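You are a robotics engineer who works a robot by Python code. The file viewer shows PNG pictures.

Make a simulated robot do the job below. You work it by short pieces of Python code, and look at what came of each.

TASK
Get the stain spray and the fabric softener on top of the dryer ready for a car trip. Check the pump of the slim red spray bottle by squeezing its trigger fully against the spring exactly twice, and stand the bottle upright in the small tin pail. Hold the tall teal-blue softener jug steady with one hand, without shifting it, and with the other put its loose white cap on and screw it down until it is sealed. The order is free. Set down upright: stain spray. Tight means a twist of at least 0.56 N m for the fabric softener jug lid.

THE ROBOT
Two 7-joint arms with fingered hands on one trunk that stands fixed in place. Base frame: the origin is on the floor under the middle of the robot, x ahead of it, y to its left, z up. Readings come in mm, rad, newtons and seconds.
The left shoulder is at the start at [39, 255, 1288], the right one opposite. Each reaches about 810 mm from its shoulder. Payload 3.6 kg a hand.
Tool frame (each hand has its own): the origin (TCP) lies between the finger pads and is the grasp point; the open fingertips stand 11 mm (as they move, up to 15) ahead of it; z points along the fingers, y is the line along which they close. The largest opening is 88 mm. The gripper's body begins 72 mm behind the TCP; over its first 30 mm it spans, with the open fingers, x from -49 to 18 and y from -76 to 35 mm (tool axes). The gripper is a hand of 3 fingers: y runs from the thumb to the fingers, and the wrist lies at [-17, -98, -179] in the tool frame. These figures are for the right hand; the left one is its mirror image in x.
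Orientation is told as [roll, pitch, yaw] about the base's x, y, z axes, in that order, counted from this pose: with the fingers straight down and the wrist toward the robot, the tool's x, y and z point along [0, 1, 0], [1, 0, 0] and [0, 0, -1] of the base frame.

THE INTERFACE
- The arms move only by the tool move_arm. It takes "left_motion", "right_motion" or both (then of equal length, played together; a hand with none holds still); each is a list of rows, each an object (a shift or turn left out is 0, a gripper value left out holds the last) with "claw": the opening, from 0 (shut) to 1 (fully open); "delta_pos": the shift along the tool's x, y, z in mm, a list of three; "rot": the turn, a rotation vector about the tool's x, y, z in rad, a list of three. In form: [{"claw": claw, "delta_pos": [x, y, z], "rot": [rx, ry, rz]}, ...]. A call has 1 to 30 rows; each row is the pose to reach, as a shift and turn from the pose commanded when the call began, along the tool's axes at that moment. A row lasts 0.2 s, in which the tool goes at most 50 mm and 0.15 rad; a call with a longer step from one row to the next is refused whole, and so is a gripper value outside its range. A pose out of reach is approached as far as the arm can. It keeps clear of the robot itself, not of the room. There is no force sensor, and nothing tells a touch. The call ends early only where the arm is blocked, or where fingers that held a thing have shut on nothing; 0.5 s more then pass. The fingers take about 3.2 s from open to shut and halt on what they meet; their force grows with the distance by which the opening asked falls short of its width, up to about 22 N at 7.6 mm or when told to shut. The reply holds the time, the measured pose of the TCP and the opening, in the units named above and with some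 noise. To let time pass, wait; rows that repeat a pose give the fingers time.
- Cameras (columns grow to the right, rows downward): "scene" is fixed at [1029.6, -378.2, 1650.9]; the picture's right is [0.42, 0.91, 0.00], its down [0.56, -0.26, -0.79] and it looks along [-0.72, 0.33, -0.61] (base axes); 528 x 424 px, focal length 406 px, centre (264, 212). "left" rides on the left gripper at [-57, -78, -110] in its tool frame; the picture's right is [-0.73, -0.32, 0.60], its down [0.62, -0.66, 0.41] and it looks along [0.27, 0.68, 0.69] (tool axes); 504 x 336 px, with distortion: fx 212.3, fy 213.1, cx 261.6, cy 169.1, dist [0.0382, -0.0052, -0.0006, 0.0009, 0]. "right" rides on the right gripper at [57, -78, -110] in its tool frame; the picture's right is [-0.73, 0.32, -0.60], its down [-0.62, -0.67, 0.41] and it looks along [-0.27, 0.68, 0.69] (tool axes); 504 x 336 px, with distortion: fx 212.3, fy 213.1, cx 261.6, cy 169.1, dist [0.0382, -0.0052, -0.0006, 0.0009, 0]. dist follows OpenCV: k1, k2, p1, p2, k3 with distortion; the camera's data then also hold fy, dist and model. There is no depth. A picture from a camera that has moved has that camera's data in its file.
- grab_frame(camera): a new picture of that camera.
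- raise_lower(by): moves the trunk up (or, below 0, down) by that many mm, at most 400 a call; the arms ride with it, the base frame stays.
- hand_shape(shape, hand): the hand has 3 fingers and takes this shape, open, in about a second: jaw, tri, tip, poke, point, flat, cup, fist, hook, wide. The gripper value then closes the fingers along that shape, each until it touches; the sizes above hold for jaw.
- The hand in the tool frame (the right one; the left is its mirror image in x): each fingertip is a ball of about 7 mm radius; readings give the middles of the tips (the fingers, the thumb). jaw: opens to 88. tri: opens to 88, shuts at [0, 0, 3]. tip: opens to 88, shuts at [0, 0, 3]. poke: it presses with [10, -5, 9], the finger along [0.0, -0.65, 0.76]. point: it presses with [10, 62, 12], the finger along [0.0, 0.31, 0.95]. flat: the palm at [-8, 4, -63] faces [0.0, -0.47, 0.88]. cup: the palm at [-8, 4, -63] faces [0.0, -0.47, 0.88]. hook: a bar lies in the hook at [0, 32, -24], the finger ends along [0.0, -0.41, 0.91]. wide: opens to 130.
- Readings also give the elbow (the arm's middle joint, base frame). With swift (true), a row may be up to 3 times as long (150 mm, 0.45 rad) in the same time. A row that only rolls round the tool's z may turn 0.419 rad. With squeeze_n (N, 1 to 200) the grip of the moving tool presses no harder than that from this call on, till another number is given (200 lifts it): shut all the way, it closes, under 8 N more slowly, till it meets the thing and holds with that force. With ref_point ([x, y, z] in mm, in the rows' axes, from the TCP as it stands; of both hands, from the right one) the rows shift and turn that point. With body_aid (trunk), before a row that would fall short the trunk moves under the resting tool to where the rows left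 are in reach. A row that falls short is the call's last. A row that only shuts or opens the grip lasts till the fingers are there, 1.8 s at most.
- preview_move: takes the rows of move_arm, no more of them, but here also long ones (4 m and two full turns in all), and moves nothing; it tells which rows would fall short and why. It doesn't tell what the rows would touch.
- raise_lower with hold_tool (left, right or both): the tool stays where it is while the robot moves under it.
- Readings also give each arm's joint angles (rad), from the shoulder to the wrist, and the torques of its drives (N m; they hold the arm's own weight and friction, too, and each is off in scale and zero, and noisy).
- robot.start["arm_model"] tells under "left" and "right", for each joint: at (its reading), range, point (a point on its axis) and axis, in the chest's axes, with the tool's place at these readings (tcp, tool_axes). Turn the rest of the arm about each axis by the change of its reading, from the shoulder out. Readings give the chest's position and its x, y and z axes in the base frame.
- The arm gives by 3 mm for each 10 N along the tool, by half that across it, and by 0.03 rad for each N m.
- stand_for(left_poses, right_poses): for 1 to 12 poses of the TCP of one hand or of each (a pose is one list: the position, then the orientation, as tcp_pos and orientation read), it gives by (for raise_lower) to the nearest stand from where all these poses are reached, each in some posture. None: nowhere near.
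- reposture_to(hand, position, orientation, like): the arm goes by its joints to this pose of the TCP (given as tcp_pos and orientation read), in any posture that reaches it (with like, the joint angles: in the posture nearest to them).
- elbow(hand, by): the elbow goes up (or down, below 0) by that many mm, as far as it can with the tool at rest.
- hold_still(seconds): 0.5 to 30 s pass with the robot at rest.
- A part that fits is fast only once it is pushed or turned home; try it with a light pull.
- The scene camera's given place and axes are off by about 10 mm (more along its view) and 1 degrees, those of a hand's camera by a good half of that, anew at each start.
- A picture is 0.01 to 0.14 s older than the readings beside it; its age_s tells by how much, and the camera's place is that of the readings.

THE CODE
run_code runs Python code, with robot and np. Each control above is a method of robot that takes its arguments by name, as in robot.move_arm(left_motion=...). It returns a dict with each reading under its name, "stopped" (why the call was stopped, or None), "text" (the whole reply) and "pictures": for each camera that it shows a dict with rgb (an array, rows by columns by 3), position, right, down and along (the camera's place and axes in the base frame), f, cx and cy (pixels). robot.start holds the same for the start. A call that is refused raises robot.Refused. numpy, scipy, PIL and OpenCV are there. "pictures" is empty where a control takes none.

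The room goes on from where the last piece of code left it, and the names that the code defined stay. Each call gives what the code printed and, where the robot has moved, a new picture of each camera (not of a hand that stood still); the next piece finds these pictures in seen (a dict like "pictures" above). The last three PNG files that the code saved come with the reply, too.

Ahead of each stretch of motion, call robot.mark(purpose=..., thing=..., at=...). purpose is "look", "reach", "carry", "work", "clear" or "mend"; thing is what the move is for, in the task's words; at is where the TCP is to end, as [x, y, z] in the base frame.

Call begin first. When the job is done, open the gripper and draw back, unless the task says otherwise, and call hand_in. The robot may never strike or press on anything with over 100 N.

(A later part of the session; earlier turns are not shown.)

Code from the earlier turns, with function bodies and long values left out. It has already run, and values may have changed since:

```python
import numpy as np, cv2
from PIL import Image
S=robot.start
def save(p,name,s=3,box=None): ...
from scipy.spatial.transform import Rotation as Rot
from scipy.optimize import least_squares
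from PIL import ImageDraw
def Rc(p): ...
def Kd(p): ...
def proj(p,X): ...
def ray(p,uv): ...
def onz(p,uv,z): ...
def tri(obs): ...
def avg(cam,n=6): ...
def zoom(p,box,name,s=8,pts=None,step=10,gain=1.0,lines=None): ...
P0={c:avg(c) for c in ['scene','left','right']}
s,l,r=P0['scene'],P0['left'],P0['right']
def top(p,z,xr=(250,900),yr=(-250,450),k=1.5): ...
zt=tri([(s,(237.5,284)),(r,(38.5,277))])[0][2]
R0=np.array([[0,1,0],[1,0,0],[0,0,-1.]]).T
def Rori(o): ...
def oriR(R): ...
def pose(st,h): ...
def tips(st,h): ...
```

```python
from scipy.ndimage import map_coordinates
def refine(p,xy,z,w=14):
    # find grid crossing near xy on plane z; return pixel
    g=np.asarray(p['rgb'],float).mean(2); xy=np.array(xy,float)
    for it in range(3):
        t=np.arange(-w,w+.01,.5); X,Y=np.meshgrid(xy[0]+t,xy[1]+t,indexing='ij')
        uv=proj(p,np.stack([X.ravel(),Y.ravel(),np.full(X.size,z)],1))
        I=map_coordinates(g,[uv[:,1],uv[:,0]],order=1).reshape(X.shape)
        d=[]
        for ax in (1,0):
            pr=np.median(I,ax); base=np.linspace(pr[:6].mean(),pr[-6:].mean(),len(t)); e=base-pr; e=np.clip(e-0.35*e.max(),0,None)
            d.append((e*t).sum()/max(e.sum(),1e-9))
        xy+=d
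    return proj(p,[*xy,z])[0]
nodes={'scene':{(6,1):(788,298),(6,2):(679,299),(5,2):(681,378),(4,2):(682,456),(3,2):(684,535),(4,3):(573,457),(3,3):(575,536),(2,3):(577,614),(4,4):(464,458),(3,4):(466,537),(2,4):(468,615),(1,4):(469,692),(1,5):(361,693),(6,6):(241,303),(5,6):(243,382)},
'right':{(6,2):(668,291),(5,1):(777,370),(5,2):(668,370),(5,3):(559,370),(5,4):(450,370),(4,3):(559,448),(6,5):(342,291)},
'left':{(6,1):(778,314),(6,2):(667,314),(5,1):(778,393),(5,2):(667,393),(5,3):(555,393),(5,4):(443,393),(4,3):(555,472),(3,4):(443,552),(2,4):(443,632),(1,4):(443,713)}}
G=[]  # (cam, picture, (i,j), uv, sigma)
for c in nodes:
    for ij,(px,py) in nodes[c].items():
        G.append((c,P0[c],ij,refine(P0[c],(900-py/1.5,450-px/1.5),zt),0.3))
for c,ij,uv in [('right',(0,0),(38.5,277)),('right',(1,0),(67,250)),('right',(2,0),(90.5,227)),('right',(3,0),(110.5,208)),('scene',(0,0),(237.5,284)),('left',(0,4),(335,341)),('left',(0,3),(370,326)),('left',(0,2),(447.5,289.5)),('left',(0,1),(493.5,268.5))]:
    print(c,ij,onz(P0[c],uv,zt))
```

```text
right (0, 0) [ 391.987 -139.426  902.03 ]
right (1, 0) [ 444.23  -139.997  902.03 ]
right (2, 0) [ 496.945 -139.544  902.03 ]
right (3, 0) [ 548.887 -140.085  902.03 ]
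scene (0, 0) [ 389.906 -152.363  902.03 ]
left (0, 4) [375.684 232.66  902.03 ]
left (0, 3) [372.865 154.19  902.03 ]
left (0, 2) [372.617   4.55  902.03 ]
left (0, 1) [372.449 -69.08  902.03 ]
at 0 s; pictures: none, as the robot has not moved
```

```python
for c,ij,uv in [('right',(0,0),(38.5,277)),('right',(1,0),(67,250)),('right',(2,0),(90.5,227)),('right',(3,0),(110.5,208)),('scene',(0,0),(237.5,284)),('left',(0,4),(370,326)),('left',(0,2),(447.5,289.5)),('left',(0,1),(493.5,268.5))]:
    G.append((c,P0[c],ij,np.array(uv),0.9))
KN=[] # known 3D points
tl,tr=tips(S,'left'),tips(S,'right')
for X,uv,sg in [(tr[0],(178,140.5),1.2),(tr[1],(164.5,143.5),1.2),(tl[0],(350,134),1),(tl[1],(359,132),1),(tl[2],(323.5,110.5),1)]: KN.append(('scene',P0['scene'],X,np.array(uv),sg))
for X,uv,sg in [(tr[0],(275,158.5),1.5),(tr[1],(291.5,171.5),1.5),(tr[2],(238,291),3)]: KN.append(('right',P0['right'],X,np.array(uv),sg))
for X,uv,sg in [(tl[0],(256.5,162),1.5),(tl[1],(239.5,176.5),1.5),(tl[2],(309,319),3)]: KN.append(('left',P0['left'],X,np.array(uv),sg))
FREE={'seamb':[('scene',P0['scene'],(198,215.5),1.5),('right',P0['right'],(124,259),1.5)],
      'seamf':[('scene',P0['scene'],(169,229.3),1.5),('right',P0['right'],(179.5,267),1.5)],
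      'blue':[('scene',P0['scene'],(289.5,296),1.5),('right',P0['right'],(95,177),1.5)]}
CI={'scene':0,'left':6,'right':12}
def corr(c,p,x=None):
    x=CAL if x is None else x
    e=x[CI[c]:CI[c]+6]; R=Rc(p); q=dict(p)
    q['position']=np.array(p['position'])+R.T@e[:3]
    R2=Rot.from_rotvec(e[3:]).as_matrix()@R
    q['right'],q['down'],q['along']=R2; return q
def node(x,ij):
    x0,y0,z0,dx,dy,a=x[18:24]; u,v=ij[0]*dx,ij[1]*dy
    return np.array([x0+u*np.cos(a)-v*np.sin(a),y0+u*np.sin(a)+v*np.cos(a),z0])
def BA():
    global CAL
    names=list(FREE)
    x0=np.r_[np.zeros(18),390,-145,902,52,73,0]
    for n in names: x0=np.r_[x0,tri([(p,uv) for c,p,uv,sg in FREE[n]])[0]]
    pri=np.array([7,7,12,.012,.012,.012]+[4.5,4.5,6,.008,.008,.008]*2)
    def f(x):
        res=[x[:18]/pri]
        for c,p,ij,uv,sg in G: res.append((proj(corr(c,p,x),node(x,ij))[0]-uv)/sg)
        for c,p,X,uv,sg in KN: res.append((proj(corr(c,p,x),X)[0]-uv)/sg)
        for k,n in enumerate(names):
            for c,p,uv,sg in FREE[n]: res.append((proj(corr(c,p,x),x[24+3*k:27+3*k])[0]-uv)/sg)
        return np.concatenate(res)
    o=least_squares(f,x0,x_scale='jac',loss='soft_l1',f_scale=2); CAL=o.x
    sd=np.sqrt(np.diag(np.linalg.inv(o.jac.T@o.jac)))
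    print('cams',o.x[:18].reshape(3,6),'\nsd',sd[:18].reshape(3,6),'\ngrid',o.x[18:24],sd[18:24],'rms',np.sqrt(np.mean(o.fun**2)))
    for k,n in enumerate(names): print(n,o.x[24+3*k:27+3*k])
    return o
o=BA(); print(o.fun.round(1))
s,l,r=[corr(c,P0[c]) for c in ('scene','left','right')]
```

```text
cams [[ 1.298 -7.25  24.754 -0.012 -0.014 -0.006]
 [-4.639 -3.933 11.107 -0.005 -0.002  0.003]
 [-2.773  0.593 -6.987 -0.003  0.007 -0.004]] 
sd [[3.29  2.198 3.722 0.003 0.004 0.003]
 [1.037 1.202 1.4   0.006 0.004 0.004]
 [1.148 1.272 2.181 0.005 0.004 0.003]] 
grid [ 384.202 -134.322  924.008   50.817   70.753   -0.001] [1.998 1.393 3.265 0.284 0.409 0.004] rms 1.0257043429477808
seamb [ 424.801 -216.946 1184.915]
seamf [ 445.736 -277.582 1189.149]
blue [ 542.682  -85.074 1019.831]
[ 0.2 -1.   2.1 -1.  -1.2 -0.5 -1.  -0.9  1.9 -0.6 -0.3  0.3 -0.6  0.1 -1.2 -0.3  0.9 -0.5 -0.4  0.  -0.3  0.2  0.2  0.2  0.   0.   0.4 -0.2  0.6 -0.   0.6
  0.1  1.  -0.3 -0.1  0.5  0.   0.5  0.1  0.3  0.3  0.   0.7  0.2 -0.1  0.8 -8.9 -5.1  0.1  0.1  0.4  0.1  0.1 -0.1 -0.3 -0.5  0.4  0.1 -0.6 -0.4 -0.  -0.1
 -0.  -0.2 -0.2 -0.   0.3 -0.  -0.2 -0.  -0.5  0.3  0.2 -0.2 -0.5  0.2  0.  -0.2  0.3 -0.3  0.3 -0.4  0.2  0.7  0.1  0.4  0.3  0.6  0.3  0.2 -0.8 -0.1  0.4
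  0.8 -0.2  0.8  0.1  0.4  0.2 -0.1 -0.9 -0.6 -0.2 -0.3 -0.1 -0.6  0.3  0.2 -0.3 -0.3 -0.3  1.  -0.3 -0.9  0.6  0.  -0.1  0.5 -1.  -0.7  0.4 -0.   0.2  0.2
 -0.1 -0.  -0.  -0.  -0.5  0.2 -0.2 -0.4]
at 0 s; pictures: none, as the robot has not moved
```

```python
G=[g for g in G if not (g[0]=='scene' and g[2]==(5,6))]
o=BA()
s,l,r=[corr(c,P0[c]) for c in ('scene','left','right')]
zoom(s,(150,205,230,285),'a.png',14,step=5,gain=1.3)
zoom(r,(80,235,200,310),'b.png',11,step=5)
zoom(s,(270,170,350,285),'c.png',10,step=5,gain=1.3)
```

```text
cams [[ 1.234 -8.196 23.845 -0.011 -0.014 -0.007]
 [-4.667 -3.995 11.758 -0.004 -0.003  0.003]
 [-2.705  0.82  -6.471 -0.003  0.007 -0.003]] 
sd [[3.286 2.216 3.732 0.003 0.004 0.003]
 [1.028 1.182 1.384 0.006 0.004 0.004]
 [1.142 1.271 2.154 0.005 0.004 0.003]] 
grid [ 384.503 -134.641  922.921   50.824   70.835    0.001] [1.995 1.392 3.266 0.282 0.407 0.004] rms 0.4901741418530248
seamb [ 424.967 -217.237 1185.042]
seamf [ 445.932 -277.797 1189.344]
blue [ 542.773  -85.206 1019.272]
at 0 s; pictures: a.png, b.png, c.png
```

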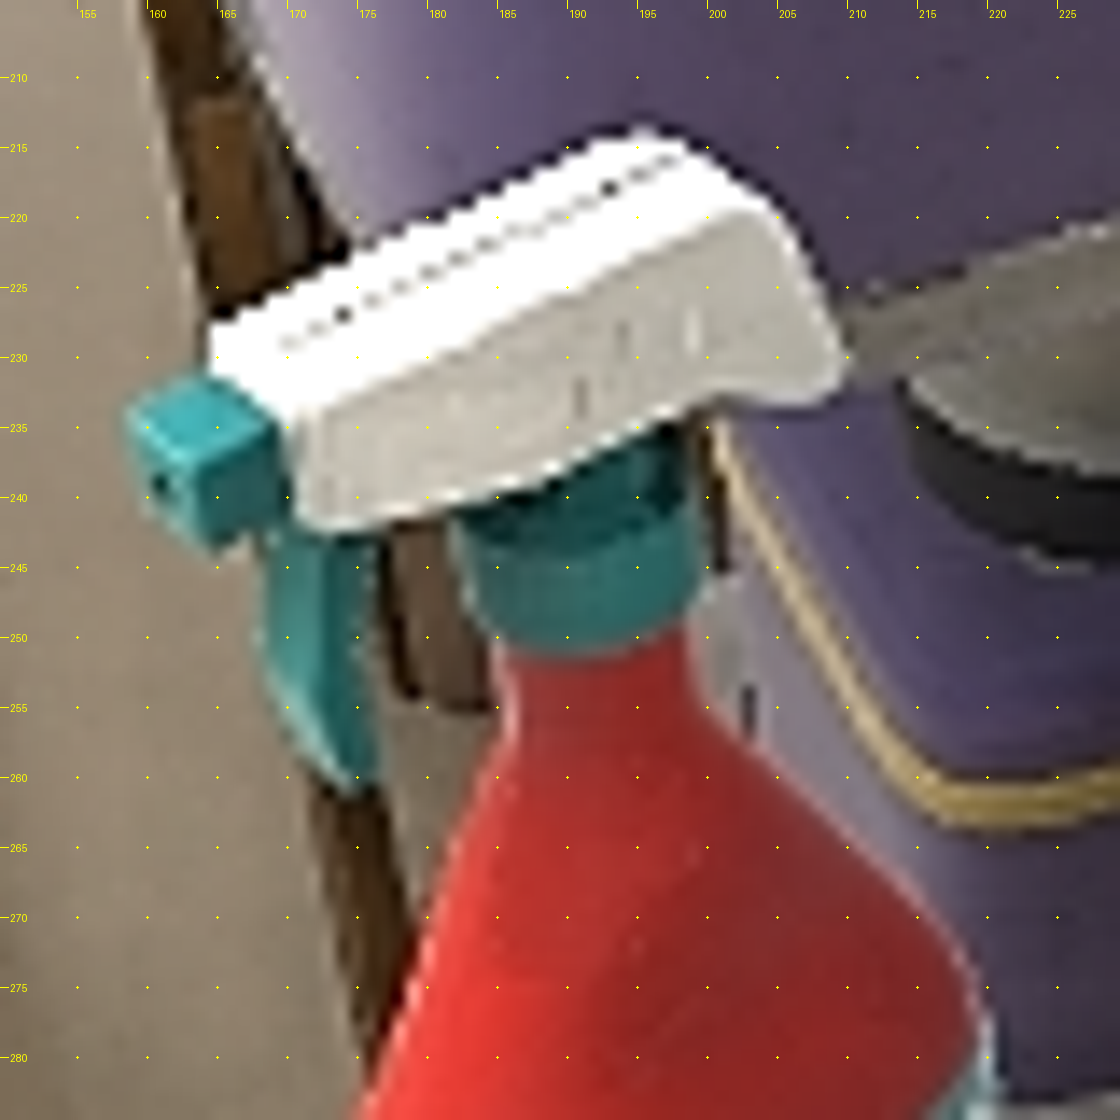

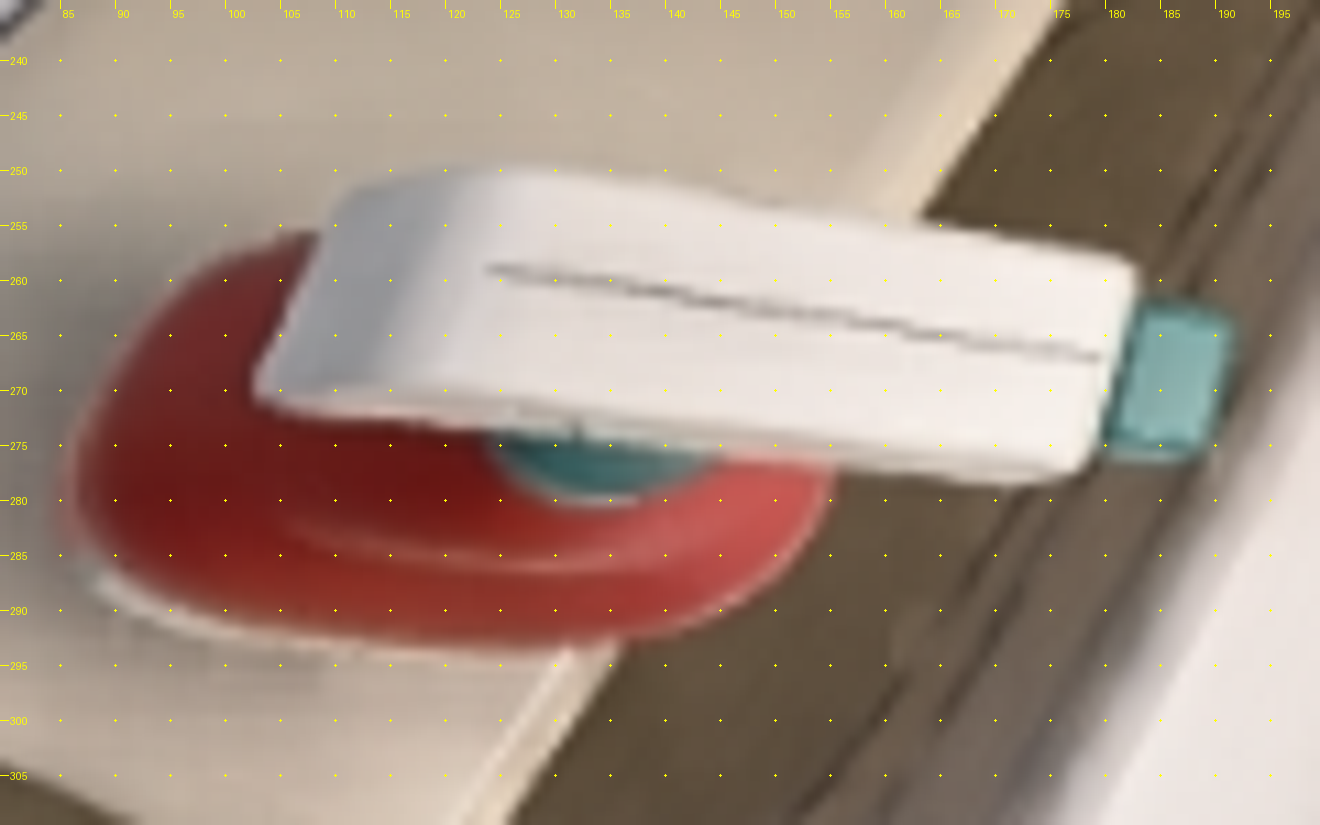

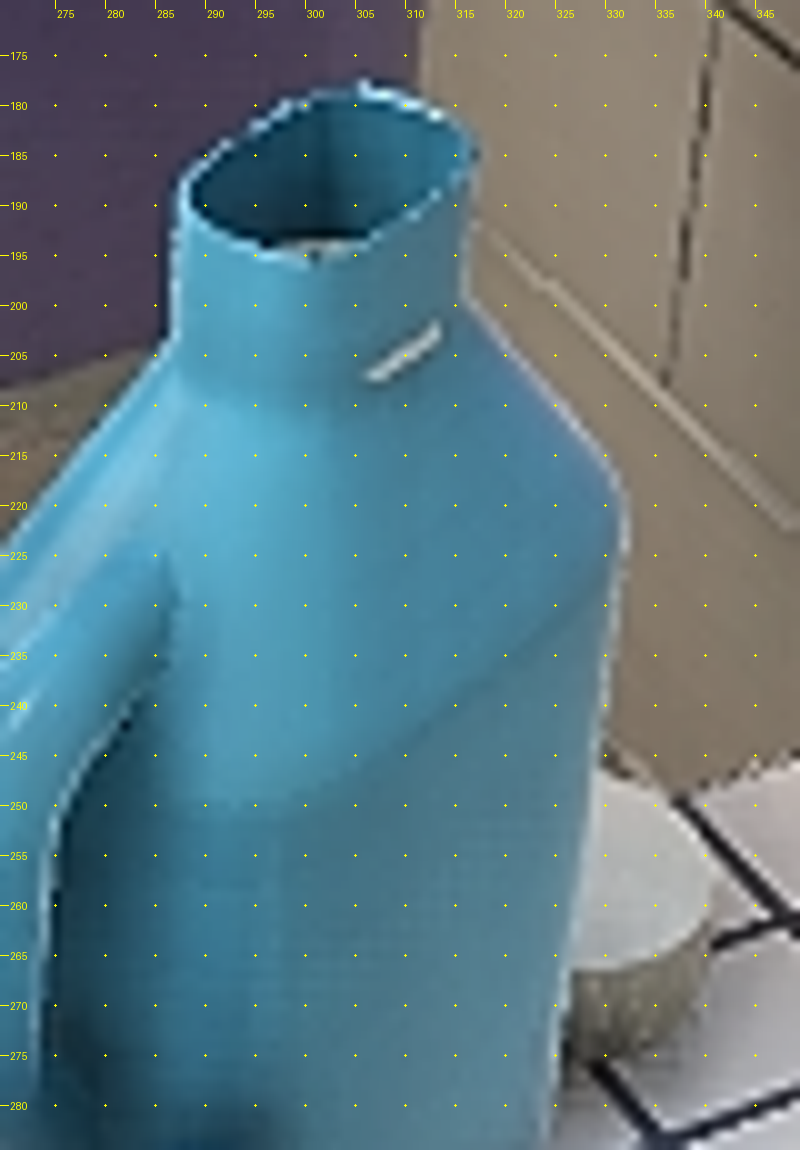

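```python
ZT=922.
def onplane(p,uv,P,n):
    v=ray(p,uv); o=np.array(p['position']); return o+v*((P-o)@n)/(v@n)
def fitcirc(obs,x0,fixz=None):
    def f(x):
        z=x[2] if fixz is None else fixz
        res=[np.linalg.norm(onz(p,uv,z)[:2]-x[:2])-x[3] for p,uvs in obs for uv in uvs]
        if fixz is not None: res.append(x[2]-fixz)
        return res
    o=least_squares(f,x0); return o.x,np.round(o.fun,1)
def circ(c,z,rad,n=60):
    t=np.linspace(0,2*np.pi,n); return np.stack([c[0]+rad*np.cos(t),c[1]+rad*np.sin(t),np.full(n,z)],1)
print('nozzle top corners')
for a,b in [((158.3,234),(188.5,275)),((163.3,237.7),(191.3,263.5)),((169.2,234.8),(183,262)),((164,231),(180.5,274))]: print(tri([(s,a),(r,b)]))
A=np.array([425,-217.2,1187]);B=np.array([445.9,-277.8,1187]); d=(B-A)/np.linalg.norm(B-A); n=np.array([-d[1],d[0],0]); print(d,n)
def loc(X): return np.round([(X-A)@d,(X-A)@n,X[2]],1)
for nm,uv,off in [('nozzle hole',(161,239),0),('trig tip',(174.5,261),3),('trig front mid',(170,250),0),('trig front near edge',(172,251),6),('trig back near edge',(176,250),6),('trig top front',(173,243),6),('trig far edge',(167.7,249),-6),('head front bottom',(171.5,242),13),('head bottom mid',(187,239),13),('head bottom',(200,233),13),('tail',(209,232),13),('head top back',(203,219.5),13),('head top front',(170.5,234.5),13),('collar L',(182,242.5),0),('collar R',(199.3,239.5),0),('collar near top',(191,244),15),('collar near bot',(192,251.3),15),('neck L',(185,253),0),('neck R',(198.7,251),0),('shoulder R',(219.5,277),0),('shoulder L',(173.5,291),0),('bottom',(189,331),15),('label tl',(182,302),22),('label bl',(186,328.5),22)]:
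    print(nm,loc(onplane(s,uv,A+off*n,n)))
for nm,uv,z in [('head side',(150,252.8),1186),('head side2',(148,274),1186),('tail',(103,270),1160),('tail2',(110,252.5),1160),('collar',(133,280.5),1145),('collar',(124,275),1145),('collar',(144,276.5),1145),('body',(85.5,280),1040),('body',(155,278),1040),('body',(120,294),1040)]:
    print(nm,loc(onz(r,uv,z)))
print('pail',fitcirc([(s,[(208,341),(262,294),(317,340),(263,390.5),(225,308),(300,306)]),(r,[(136.5,162),(178,128),(219.5,172),(183,203.5),(150,192),(205,197)]),(l,[(364,90),(400,116.5),(455,28),(502,52)])],[640,-200,1070,85]))
print('pail inner',fitcirc([(s,[(212.5,341),(262,300),(311.5,340),(263,386)]),(r,[(141,162),(178,133.5),(215.5,172),(183,200.5)]),(l,[(369,90),(400,113),(455,35.5),(492,56)])],[640,-200,1070,85]))
print('pail floor',fitcirc([(s,[(235,373),(245,361),(266,355.5),(285,362),(295,374)]),(r,[(143,171),(158,165.5),(175,171),(184,182),(186,195)]),(l,[(402,111),(415,103.5),(435,99.5),(450,101)])],[640,-200,930,65]))
print('cap',fitcirc([(s,[(329.5,246.5),(335,249),(339.5,253.5),(340.5,259),(337,264),(331,266.3),(327,266.3)]),(l,[(372,265.5),(362,271),(358.5,284),(363,298),(375,310),(390,314.5),(402,310),(407,297),(404,285)])],[420,90,950,35]))
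print('mouth c',tri([(s,(302,187)),(l,(394.5,187.5))]))
zm=tri([(s,(302,187)),(l,(394.5,187.5))])[0][2]
top(s,zm,(390,500),(-70,40),8).save('a.png');top(l,zm,(390,500),(-70,40),8).save('b.png')
```

```text
nozzle top corners
(array([ 444.367, -296.122, 1184.006]), [array([0.5, 0.1]), array([0.4, 0.5])])
(array([ 457.814, -291.192, 1184.21 ]), [array([0.3, 0. ]), array([0.2, 0.2])])
(array([ 454.207, -280.026, 1183.877]), [array([0.2, 0. ]), array([0.2, 0.2])])
(array([ 440.728, -285.462, 1184.242]), [array([0.3, 0. ]), array([0.2, 0.3])])
[ 0.326 -0.945  0.   ] [0.945 0.326 0.   ]
nozzle hole [  82.3   -0.  1178. ]
trig tip [  66.     3.  1116.1]
trig front mid [  69.3    0.  1143.8]
trig front near edge [  69.    6. 1145.]
trig back near edge [  60.8    6.  1142.2]
trig top front [  64.2    6.  1161.2]
trig far edge [  70.3   -6.  1142.9]
head front bottom [  70.5   13.  1171.9]
head bottom mid [  39.1   13.  1159.6]
head bottom [  10.    13.  1156.5]
tail [ -10.2   13.  1146.9]
head top back [   0.1   13.  1182.8]
head top front [  69.9   13.  1188.7]
collar L [  42.8    0.  1145.3]
collar R [   4.8   -0.  1129.3]
collar near top [  33.5   15.  1145.3]
collar near bot [  33.6   15.  1127.2]
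neck L [  40.     0.  1117.1]
neck R [   9.4   -0.  1102.4]
shoulder R [-34.6   0.  997.4]
shoulder L [  78.     0.  1041.4]
bottom [ 68.1  15.  920.6]
label tl [  75.9   22.  1025.8]
label bl [ 77.7  22.  944.7]
head side [  24.5   11.1 1186. ]
head side2 [  30.3  -12.  1186. ]
tail [ -14.6  -11.  1160. ]
tail2 [ -15.5    8.4 1160. ]
collar [  22.8  -17.3 1145. ]
collar [  10.3  -12.4 1145. ]
collar [  34.1  -11.4 1145. ]
body [ -25.8  -15.6 1040. ]
body [  70.9   -2.5 1040. ]
body [  26.5  -30.  1040. ]
pail (array([ 643.962, -190.621, 1078.163,   89.546]), array([ 0. ,  1.6, -1.7,  2.6, -0.5,  1.4, -2.5,  2.6, -0.5,  0.9,  2.9, -1.2, -1.5, -1.9, -1.9, -0.4]))
pail inner (array([ 644.045, -191.637, 1072.626,   80.445]), array([ 1.5,  1.9, -0.1,  1.1, -1.2,  0.9, -0.3,  1.3,  0.7, -2.2, -3. , -0.6]))
pail floor (array([ 643.718, -187.271,  924.866,   63.894]), array([-1.5,  0.6,  0.3,  0.2, -0.6, -0.5,  1.5, -0.6, -1.3,  2.1, -0.1,  0.2, -0.3,  0.1]))
cap (array([421.09 ,  88.419, 954.616,  36.478]), array([ 0. , -1. , -1.3, -1.1, -0.4,  0.1, -0.5,  0.5,  1.4,  0.9,  0.7,  0.4,  0.5,  0.5, -0.1, -0.7]))
mouth c (array([ 454.468,  -15.577, 1207.504]), [array([0.4, 0. ]), array([ 0.9, -0.1])])
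at 0 s; pictures: a.png, b.png
```

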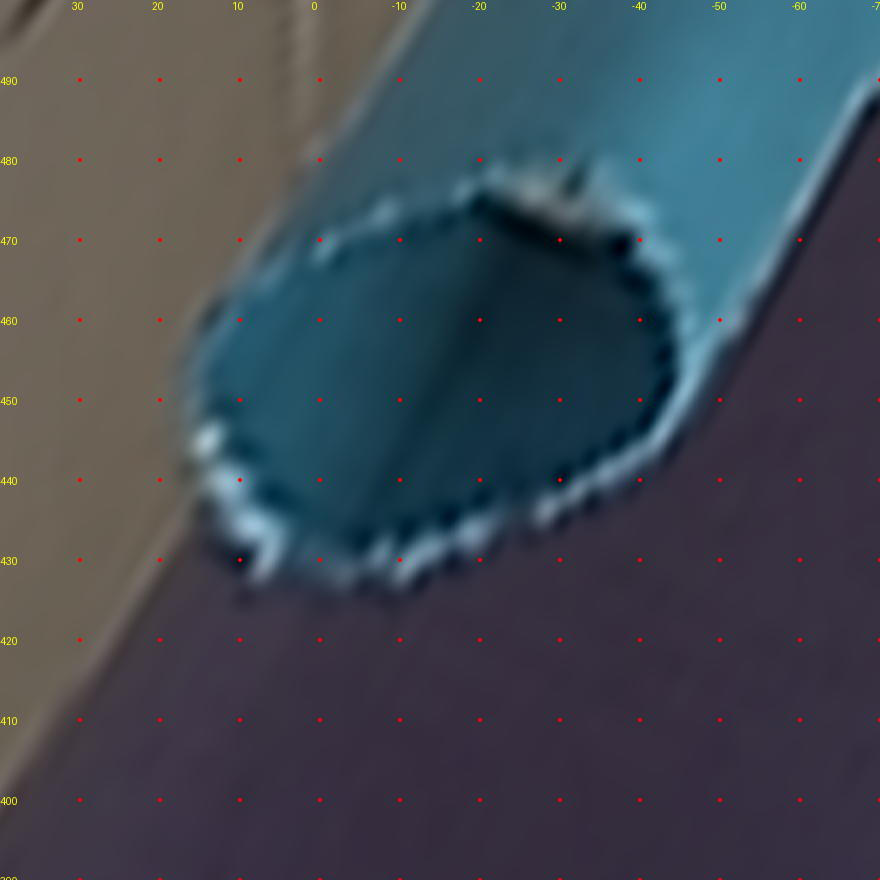

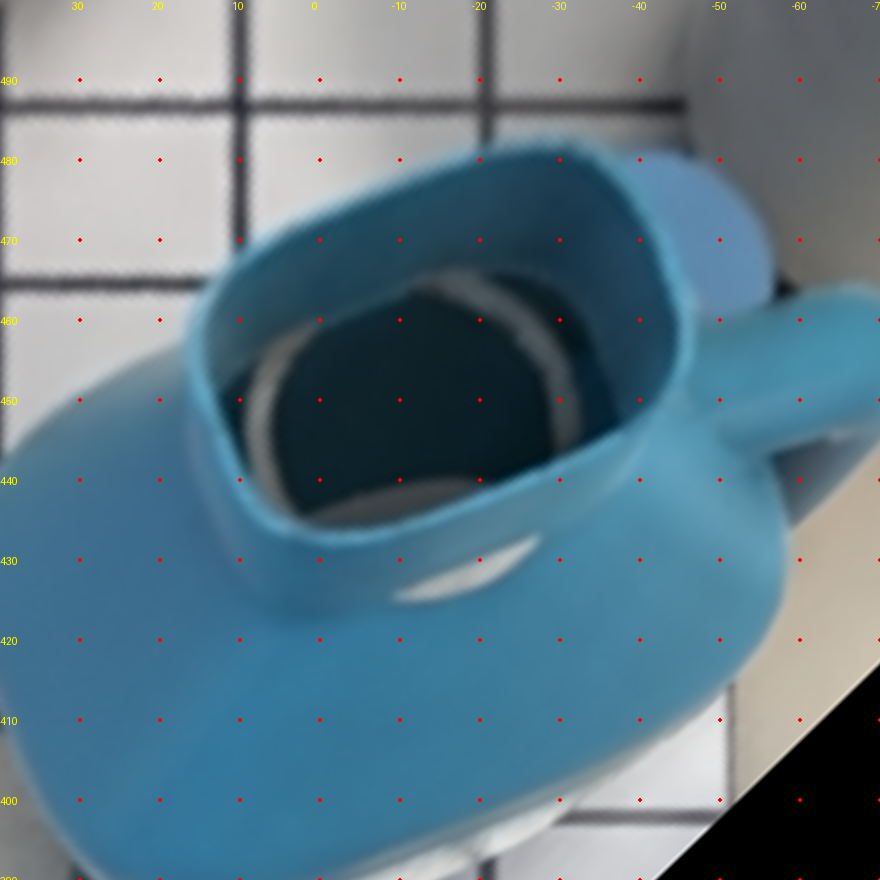

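```python
AM=S['arm_model']
def fk(h,q,ch=None):
    m=AM[h]; R=np.eye(3); t=np.zeros(3); pts=[]; axs=[]
    for i in range(7):
        p=np.array(m['point'][i]); a=np.array(m['axis'][i]); a=a/np.linalg.norm(a)
        pts.append(R@p+t); axs.append(R@a)
        Ri=Rot.from_rotvec(a*(q[i]-m['at'][i])).as_matrix()
        t=t+R@(p-Ri@p); R=R@Ri
    cp,cR=ch if ch is not None else CH
    P=cR@(R@np.array(m['tcp'])+t)+cp; RR=cR@R@np.array(m['tool_axes']).T
    return P,RR,np.array(pts)@cR.T+cp,np.array(axs)@cR.T
def chest(st): return np.array(st['chest position'],float),np.array(st['chest axes'],float).T
CH=chest(S)
def ik(h,P,R,q0,ch=None,it=60,mid=0.03):
    rg=np.array(AM[h]['range']); q=np.clip(np.array(q0,float),rg[:,0],rg[:,1]); c=rg.mean(1); w=(rg[:,1]-rg[:,0])/2
    for k in range(it):
        p,RR,pts,axs=fk(h,q,ch)
        e=np.r_[(P-p)/300,Rot.from_matrix(R@RR.T).as_rotvec()]
        J=np.vstack([np.cross(axs,p-pts).T/300,axs.T])
        free=np.ones(7)
        for _ in range(3):
            Jf=J*free; Ji=Jf.T@np.linalg.inv(Jf@Jf.T+1e-4*np.eye(6))
            dq=Ji@e+(np.diag(free)-Ji@Jf)@(-((q-c)/w)**3*mid*(k<it-8))
            bad=((q+dq>rg[:,1])&(q>rg[:,1]-1e-6))|((q+dq<rg[:,0])&(q<rg[:,0]+1e-6))
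            if not bad.any(): break
            free[bad]=0
        dq*=min(1,0.3/max(abs(dq).max(),1e-9)); q=np.clip(q+dq,rg[:,0],rg[:,1])
    p,RR,pts,axs=fk(h,q,ch)
    return q,np.linalg.norm(P-p),Rot.from_matrix(R@RR.T).magnitude(),pts
def Rside(az,tilt=0):
    a=np.radians(az);t=np.radians(tilt)
    z=np.array([np.cos(a)*np.cos(t),np.sin(a)*np.cos(t),-np.sin(t)]); y=np.array([np.sin(a),-np.cos(a),0]); return np.stack([np.cross(y,z),y,z],1)
def Rdown(yaw): return Rori([0,0,np.radians(yaw)])
qr=np.array(S['right_joint angles']); ql=np.array(S['left_joint angles'])
def path_ik(h,q,way,ch=None,n=12):
    P,R,_,_=fk(h,q,ch)
    for nm,P1,R1 in way:
        rv=Rot.from_matrix(R1@R.T).as_rotvec(); worst=0
        for t in np.linspace(0,1,n+1)[1:]:
            q,e,er,pts=ik(h,P+(np.array(P1)-P)*t,Rot.from_rotvec(rv*t).as_matrix()@R,q,ch,it=20,mid=0.1); worst=max(worst,e+300*er)
        print(nm,q.round(2),'err',round(worst,1),'elbow',pts[3].round(),'wrist',pts[5].round()); P,R=np.array(P1,float),R1
    return q
for dz in (0,150,250):
    ch=(CH[0]+[0,0,dz],CH[1]); print('dz',dz)
    path_ik('right',qr,[('pre',[370,-275,1135],Rside(19,10)),('sq',[432,-255,1131],Rside(19,10)),('up',[440,-245,1310],Rside(19,10)),('over',[640,-190,1310],Rside(19,10)),('in',[640,-190,1135],Rside(19,10)),('back',[520,-230,1135],Rside(40,10)),('handle',[492,-105,1060],Rside(85,10))],ch)
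    q=path_ik('left',ql,[('cap',[421,88,940],Rdown(10)),('up',[421,88,1240],Rdown(10)),('on',[456,-15,1200],Rdown(0))],ch)
    path_ik('left',q,[(str(y),[456,-15,1200],Rdown(y)) for y in (30,60,90)],ch,n=4)
    path_ik('left',q,[(str(y),[456,-15,1200],Rdown(y)) for y in (-40,-80,-120,-150,-180)],ch,n=4)
```

```text
dz 0
pre [-0.42 -0.27  0.03  2.51 -0.41 -0.52  1.62] err 96.4 elbow [ -70. -170. 1008.] wrist [ 195. -234. 1105.]
sq [-0.18 -0.   -0.15  2.51 -0.59 -0.94  1.87] err 57.0 elbow [  -4. -248.  979.] wrist [ 231. -221. 1145.]
up [ 0.59 -0.4  -0.09  2.51 -0.66 -1.53  1.24] err 47.9 elbow [ 212. -129. 1059.] wrist [ 270. -198. 1334.]
over [ 0.85 -0.03 -0.29  1.83 -0.52 -1.34  1.88] err 21.2 elbow [ 283. -235. 1094.] wrist [ 439. -156. 1325.]
in [ 0.48 -0.04 -0.28  1.73 -0.73 -0.94  2.14] err 0.0 elbow [ 194. -235. 1017.] wrist [ 439. -156. 1150.]
back [ 0.11  0.22 -0.07  2.24  0.03 -0.85  1.67] err 0.0 elbow [  86. -321.  987.] wrist [ 320. -270. 1150.]
handle [ 0.39  0.71 -0.65  1.88  1.27 -0.29  0.96] err 0.0 elbow [ 143. -443. 1062.] wrist [ 379. -275. 1075.]
cap [ 1.08  0.48 -1.58  2.02  0.39 -1.64  1.7 ] err 0.0 elbow [ 289.  374. 1141.] wrist [ 322.   88. 1119.]
up [ 2.04  0.49 -1.56  2.09  1.36 -1.69  1.73] err 0.0 elbow [ 303.  376. 1407.] wrist [ 322.   88. 1419.]
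on [ 1.91  0.21 -1.59  1.81  1.21 -1.56  1.61] err 0.0 elbow [ 338.  291. 1378.] wrist [ 358.    2. 1379.]
30 [ 2.    0.03 -1.69  1.63  1.38 -1.77  2.05] err 0.0 elbow [ 331.  237. 1402.] wrist [ 363.  -49. 1379.]
60 [ 2.05 -0.13 -1.79  1.36  1.64 -1.91  2.41] err 0.0 elbow [ 319.  187. 1411.] wrist [ 393.  -91. 1379.]
90 [ 2.07 -0.28 -1.94  1.03  1.94 -2.01  2.71] err 0.0 elbow [ 307.  143. 1407.] wrist [ 439. -113. 1379.]
-40 [ 1.74  0.37 -1.42  1.83  1.27 -1.27  0.82] err 0.0 elbow [ 338.  341. 1329.] wrist [ 392.   61. 1379.]
-80 [ 1.57  0.34 -1.22  1.61  1.63 -1.27 -0.14] err 0.0 elbow [ 343.  334. 1285.] wrist [ 456.   84. 1379.]
-120 [ 1.55  0.15 -1.13  1.22  1.91 -1.6  -0.97] err 0.0 elbow [ 352.  276. 1280.] wrist [ 519.   61. 1379.]
-150 [ 1.62 -0.05 -1.18  0.87  1.99 -1.91 -1.52] err 0.0 elbow [ 350.  214. 1301.] wrist [ 549.   19. 1379.]
-180 [ 1.97 -0.32 -2.26  0.52  2.86 -2.01 -2.37] err 1.4 elbow [ 317.  137. 1371.] wrist [ 553.  -31. 1379.]
dz 150
pre [-0.56 -0.32  0.14  2.23 -0.31 -0.14  1.6 ] err 58.8 elbow [-107. -160. 1179.] wrist [ 169. -241. 1150.]
sq [-0.35 -0.37  0.14  2.09 -0.4  -0.19  1.58] err 0.0 elbow [ -48. -143. 1159.] wrist [ 231. -221. 1146.]
up [-0.07 -0.03 -0.19  2.51 -0.61 -1.04  1.81] err 9.5 elbow [  32. -238. 1126.] wrist [ 245. -208. 1320.]
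over [ 0.51 -0.04 -0.28  1.76 -0.69 -1.    2.08] err 0.0 elbow [ 204. -233. 1174.] wrist [ 439. -156. 1325.]
in [ 0.34 -0.1  -0.2   1.36 -1.19 -0.58  2.64] err 0.0 elbow [ 156. -218. 1151.] wrist [ 439. -156. 1150.]
back [-0.07  0.13 -0.05  1.87 -0.02 -0.32  1.61] err 0.0 elbow [  32. -293. 1128.] wrist [ 320. -270. 1150.]
handle [ 0.64  0.69 -1.32  1.39  0.74  0.36  1.58] err 0.0 elbow [ 190. -431. 1229.] wrist [ 379. -275. 1075.]
cap [ 0.59  0.37 -1.33  1.61 -0.03 -1.33  1.49] err 0.0 elbow [ 201.  342. 1185.] wrist [ 322.   88. 1119.]
up [ 1.26  0.45 -1.29  2.18  0.7  -1.95  1.6 ] err 0.0 elbow [ 316.  367. 1345.] wrist [ 322.   88. 1419.]
on [ 1.44  0.21 -1.58  1.83  0.75 -1.6   1.62] err 0.0 elbow [ 346.  291. 1384.] wrist [ 358.    2. 1379.]
30 [ 1.47  0.04 -1.61  1.66  0.86 -1.88  2.07] err 0.0 elbow [ 349.  239. 1393.] wrist [ 363.  -49. 1379.]
60 [ 1.56 -0.11 -1.7   1.39  1.16 -1.98  2.5 ] err 0.0 elbow [ 345.  192. 1417.] wrist [ 393.  -91. 1379.]
90 [ 1.61 -0.24 -1.78  1.06  1.49 -2.    2.85] err 0.0 elbow [ 335.  152. 1430.] wrist [ 439. -113. 1379.]
-40 [ 1.36  0.38 -1.47  1.85  0.88 -1.18  0.83] err 0.0 elbow [ 331.  343. 1365.] wrist [ 392.   61. 1379.]
-80 [ 1.28  0.37 -1.31  1.63  1.4  -1.08 -0.22] err 0.0 elbow [ 326.  341. 1347.] wrist [ 456.   84. 1379.]
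-120 [ 1.28  0.17 -1.2   1.25  1.73 -1.44 -1.11] err 0.0 elbow [ 336.  283. 1344.] wrist [ 519.   61. 1379.]
-150 [ 1.35 -0.02 -1.25  0.91  1.8  -1.75 -1.67] err 0.0 elbow [ 342.  221. 1367.] wrist [ 549.   19. 1379.]
-180 [ 1.43 -0.24 -1.33  0.57  1.72 -2.01 -2.25] err 0.0 elbow [ 331.  153. 1390.] wrist [ 554.  -32. 1379.]
dz 250
pre [-0.46 -0.34  0.26  1.84 -0.3   0.18  1.59] err 39.1 elbow [ -82. -156. 1267.] wrist [ 169. -241. 1150.]
sq [-0.3  -0.24  0.13  1.71  0.81  0.19  0.5 ] err 0.0 elbow [ -39. -183. 1244.] wrist [ 231. -221. 1146.]
up [-0.3  -0.16 -0.08  2.31 -0.68 -0.6   1.92] err 0.0 elbow [ -38. -202. 1240.] wrist [ 239. -211. 1325.]
over [ 0.37 -0.1  -0.21  1.58 -0.91 -0.72  2.29] err 0.0 elbow [ 165. -218. 1254.] wrist [ 439. -156. 1325.]
in [ 0.27 -0.13 -0.14  1.01 -1.55 -0.48  3.  ] err 151.0 elbow [ 135. -211. 1244.] wrist [ 393. -158. 1125.]
back [-0.04  0.08 -0.04  1.49 -0.29  0.03  1.83] err 141.8 elbow [  41. -277. 1227.] wrist [ 320. -270. 1150.]
handle [ 0.58  0.41 -1.3   0.79  0.43  0.68  1.83] err 0.0 elbow [ 197. -351. 1286.] wrist [ 379. -275. 1075.]
cap [ 0.44  0.2  -1.2   1.16 -0.24 -1.    1.49] err 0.0 elbow [ 167.  291. 1255.] wrist [ 322.   88. 1119.]
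up [ 0.47  0.18 -0.78  2.1  -0.1  -1.89  0.91] err 0.0 elbow [ 186.  291. 1265.] wrist [ 322.   88. 1419.]
on [ 0.71  0.08 -1.07  1.71  0.05 -1.65  1.07] err 0.0 elbow [ 243.  256. 1301.] wrist [ 358.    2. 1379.]
30 [ 0.67 -0.11 -1.01  1.53 -0.19 -1.91  1.41] err 0.0 elbow [ 232.  196. 1299.] wrist [ 363.  -49. 1379.]
60 [ 0.58 -0.4  -0.71  1.26 -0.61 -2.01  1.6 ] err 6.0 elbow [ 200.  116. 1309.] wrist [ 393.  -89. 1376.]
90 [ 1.26 -0.28 -1.61  0.89  1.02 -2.01  2.74] err 45.4 elbow [ 312.  141. 1435.] wrist [ 439. -113. 1379.]
-40 [ 0.89  0.3  -1.2   1.73  0.56 -1.2   0.56] err 0.0 elbow [ 274.  323. 1343.] wrist [ 392.   61. 1379.]
-80 [ 1.02  0.32 -1.24  1.51  1.22 -1.03 -0.38] err 0.0 elbow [ 297.  326. 1375.] wrist [ 456.   84. 1379.]
-120 [ 1.1   0.12 -1.19  1.1   1.59 -1.37 -1.28] err 0.0 elbow [ 316.  267. 1392.] wrist [ 519.   61. 1379.]
-150 [ 1.19 -0.11 -1.23  0.69  1.63 -1.67 -1.87] err 0.0 elbow [ 323.  195. 1421.] wrist [ 549.   19. 1379.]
-180 [ 1.31 -0.4  -1.19  0.03  1.35 -1.87 -2.61] err 65.7 elbow [ 306.  109. 1466.] wrist [ 564.   12. 1377.]
at 0 s; pictures: none, as the robot has not moved
```

```python
def planeview(p,O,e1,e2,r1,r2,k=4,st=20,gain=1.2):
    a=np.arange(r1[0],r1[1],1/k); b=np.arange(r2[1],r2[0],-1/k); Aa,Bb=np.meshgrid(a,b)
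    X=np.array(O)+Aa.reshape(-1,1)*np.array(e1)+Bb.reshape(-1,1)*np.array(e2)
    c=(X-p['position'])@Rc(p).T
    K,dd=Kd(p); nn=c[:,:2]/c[:,2:]; r2_=(nn**2).sum(1); rad=1+dd[0]*r2_+dd[1]*r2_**2
    u=K[0,0]*(nn[:,0]*rad+2*dd[2]*nn[:,0]*nn[:,1]+dd[3]*(r2_+2*nn[:,0]**2))+K[0,2]
    v=K[1,1]*(nn[:,1]*rad+dd[2]*(r2_+2*nn[:,1]**2)+2*dd[3]*nn[:,0]*nn[:,1])+K[1,2]
    u[(c[:,2]<=0)|(r2_>4)]=-9
    im=Image.fromarray(cv2.remap(np.clip(np.asarray(p['rgb'])*gain,0,255).astype(np.uint8),u.reshape(Aa.shape).astype(np.float32),v.reshape(Aa.shape).astype(np.float32),cv2.INTER_CUBIC)); D=ImageDraw.Draw(im)
    for x in range(int(np.ceil(r1[0]/st))*st,r1[1],st):
        D.text(((x-r1[0])*k-6,0),str(x),fill='yellow')
        for y in range(int(np.ceil(r2[0]/st))*st,r2[1],st):
            cx,cy=(x-r1[0])*k,(r2[1]-y)*k; D.ellipse([cx-1.5,cy-1.5,cx+1.5,cy+1.5],fill='yellow')
    for y in range(int(np.ceil(r2[0]/st))*st,r2[1],st): D.text((0,(r2[1]-y)*k-5),str(y),fill='yellow')
    return im
J=np.array([457,-15.,0]); ja=np.radians(-68); jd=np.array([np.cos(ja),np.sin(ja),0]); jn=np.array([-jd[1],jd[0],0]); EZ=np.array([0,0,1.])
def sup(z,a,b,c=0,e=4):
    t=np.linspace(0,2*np.pi,80); x=a*np.sign(np.cos(t))*abs(np.cos(t))**(2/e)+c; y=b*np.sign(np.sin(t))*abs(np.sin(t))**(2/e)
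    return J+x[:,None]*jd+y[:,None]*jn+z*EZ
M=[sup(1210,30,21),sup(1180,30,21),sup(1120,63,45),sup(925,63,45),circ((421,88),954,36.5),circ((421,88),923,36.5)]
ims=[]
for p,box,sc in [(s,(240,170,360,330),6),(r,(0,100,130,260),6),(l,(340,130,500,322),5)]:
    zoom(p,box,'t.png',sc,lines=[proj(p,m) for m in M]); ims.append(Image.open('t.png').copy())
def hcat(ims,name):
    W=Image.new('RGB',(sum(i.width for i in ims),max(i.height for i in ims))); x=0
    for i in ims: W.paste(i,(x,0)); x+=i.width
    W.save(name)
import os; os.remove('t.png')
hcat(ims,'a.png')
hcat([planeview(p,J,jd,EZ,(0,140),(920,1220),4) for p in (s,r,l)],'b.png')
```

```text
at 0 s; pictures: b.png
```

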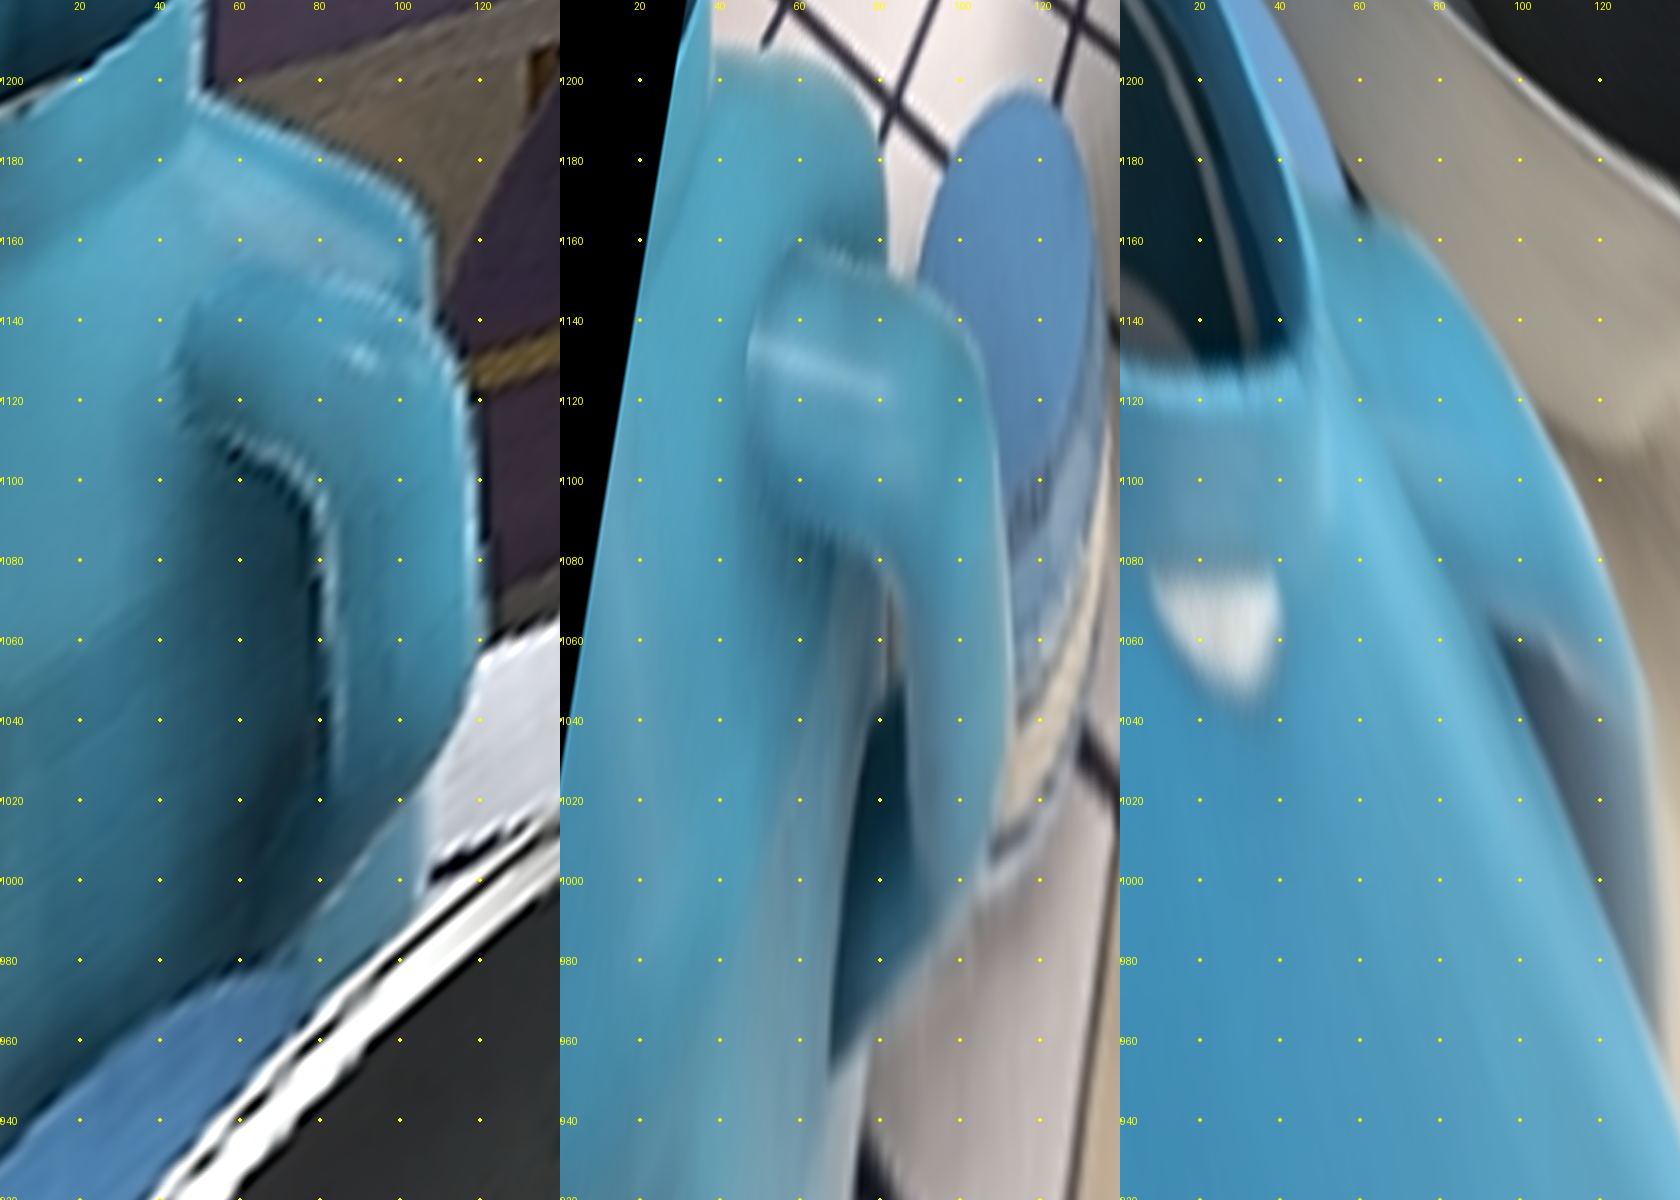

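View /workdir/runs/start0/a.png

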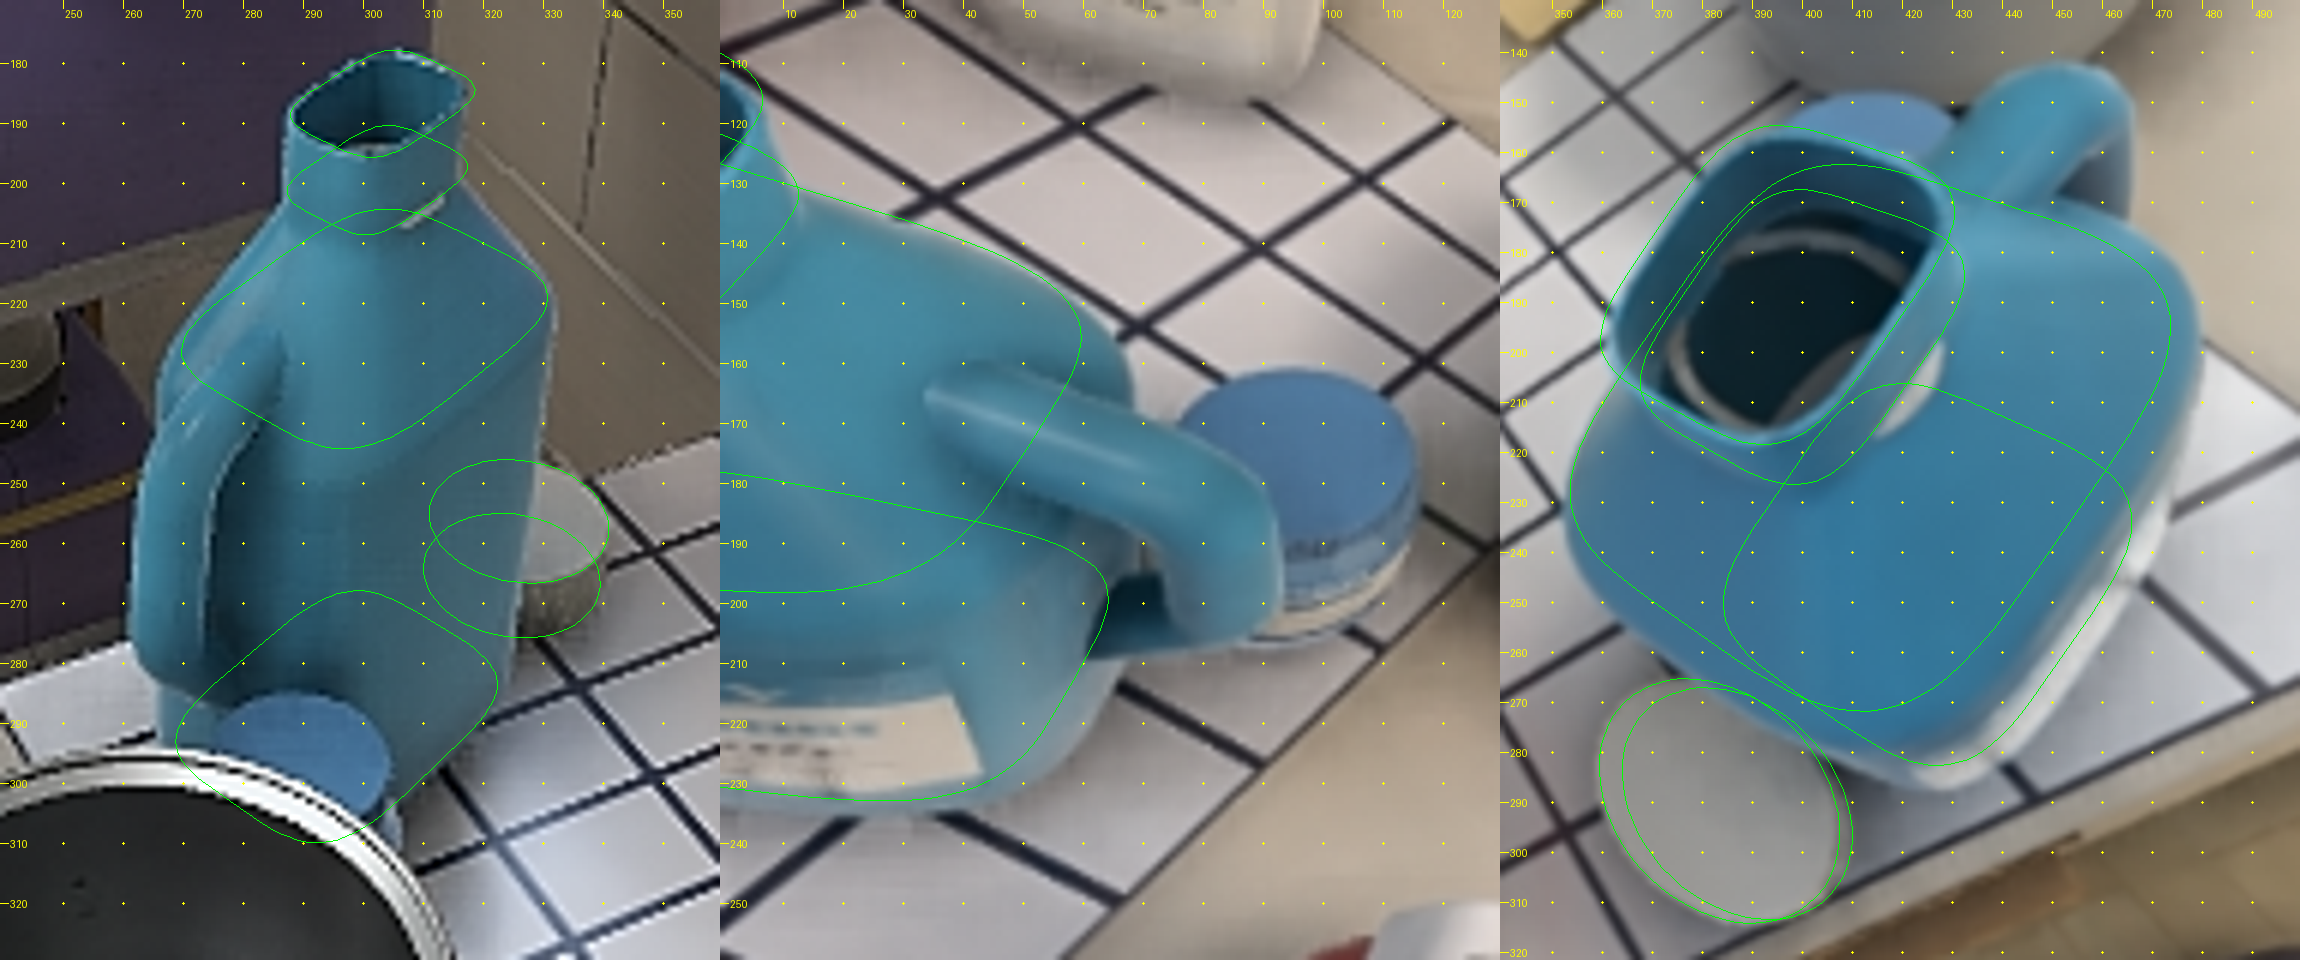

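```python
ST=dict(S)
CMD={h:pose(S,h) for h in ('left','right')}
CMD['left']=(CMD['left'][0],Rdown(0)); CMD['right']=(CMD['right'][0],Rdown(0))
def rows_of(h,poses,base=None):
    P0_,R0_=CMD[h] if base is None else base; out=[]
    for ps in poses:
        row={'delta_pos':(R0_.T@(np.array(ps[0],float)-P0_)).tolist(),'rot':Rot.from_matrix(R0_.T@ps[1]).as_rotvec().tolist()}
        if len(ps)>2 and ps[2] is not None: row['claw']=float(np.clip(ps[2],0,1))
        out.append(row)
    return out
def pl(P,R): return [float(v) for v in list(P)+list(oriR(R))]
def B_(a,b,z): return np.array([*(A+a*d+b*n)[:2],z])
for tilt in (0,15,30):
    Rq=Rside(19,tilt); Pq=B_(38,-4,1131); Ppre=Pq-40*Rq[:,2]
    print(tilt,Pq,robot.stand_for(right_poses=[pl(Ppre,Rq),pl(Pq,Rq)])['text'])
    print(robot.preview_move(right_motion=rows_of('right',[(Ppre+[0,0,80],Rq),(Ppre,Rq),(Pq,Rq)]))['text'])
for tilt in (15,30,45):
    Rq=Rside(19,tilt)@np.diag([-1,-1,1]); Pq=B_(38,-4,1128); Ppre=Pq-40*Rq[:,2]
    print('flip',tilt,Pq,robot.stand_for(right_poses=[pl(Ppre,Rq),pl(Pq,Rq)])['text'])
    print(robot.preview_move(right_motion=rows_of('right',[(Ppre+[0,0,80],Rq),(Ppre,Rq),(Pq,Rq)]))['text'])
```

```text
0 [ 433.608 -254.428 1131.   ] by: 100.0
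right hand would fall short: row 1, 2, 3 (row 1: joint 4 at its end (1 is at the shoulder); short by 98.0 mm and 1.012 rad; another posture of the arm reaches the last pose; with body_aid the robot looks for a place from which the rows are in reach)
right fingertips at the last pose, as now bent (base frame): [[453.0, -302.0, 1143.0], [453.0, -302.0, 1123.0], [418.0, -206.0, 1133.0]]
15 [ 433.608 -254.428 1131.   ] by: 100.0
right hand would fall short: row 1, 2, 3 (row 1: joint 4 at its end (1 is at the shoulder); short by 83.0 mm and 0.803 rad; the last pose is in reach with the trunk moved by 50.0 mm; with body_aid the robot looks for a place from which the rows are in reach)
right fingertips at the last pose, as now bent (base frame): [[456.0, -301.0, 1142.0], [451.0, -303.0, 1123.0], [418.0, -206.0, 1133.0]]
30 [ 433.608 -254.428 1131.   ] by: 100.0
right hand would fall short: row 1, 2, 3 (row 1: joint 4 at its end (1 is at the shoulder); short by 61.0 mm and 0.576 rad; the last pose is in reach with the trunk moved by 50.0 mm; with body_aid the robot looks for a place from which the rows are in reach)
right fingertips at the last pose, as now bent (base frame): [[458.0, -300.0, 1140.0], [448.0, -304.0, 1123.0], [418.0, -206.0, 1132.0]]
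flip 15 [ 433.608 -254.428 1128.   ] by: 0.0
right hand would fall short: row 3 (row 3: joint 3, 5, 7 at its end (1 is at the shoulder); short by 25.0 mm and 0.0 rad; another posture of the arm reaches the last pose; with body_aid the robot looks for a place from which the rows are in reach)
right fingertips at the last pose, as now bent (base frame): [[418.0, -206.0, 1120.0], [423.0, -204.0, 1139.0], [451.0, -302.0, 1130.0]]
flip 30 [ 433.608 -254.428 1128.   ] by: 0.0
every row is in reach
right fingertips at the last pose, as now bent (base frame): [[415.0, -207.0, 1120.0], [425.0, -204.0, 1137.0], [451.0, -302.0, 1130.0]]
flip 45 [ 433.608 -254.428 1128.   ] by: 0.0
every row is in reach
right fingertips at the last pose, as now bent (base frame): [[413.0, -208.0, 1121.0], [426.0, -203.0, 1135.0], [451.0, -302.0, 1129.0]]
at 0 s; pictures: scene
```

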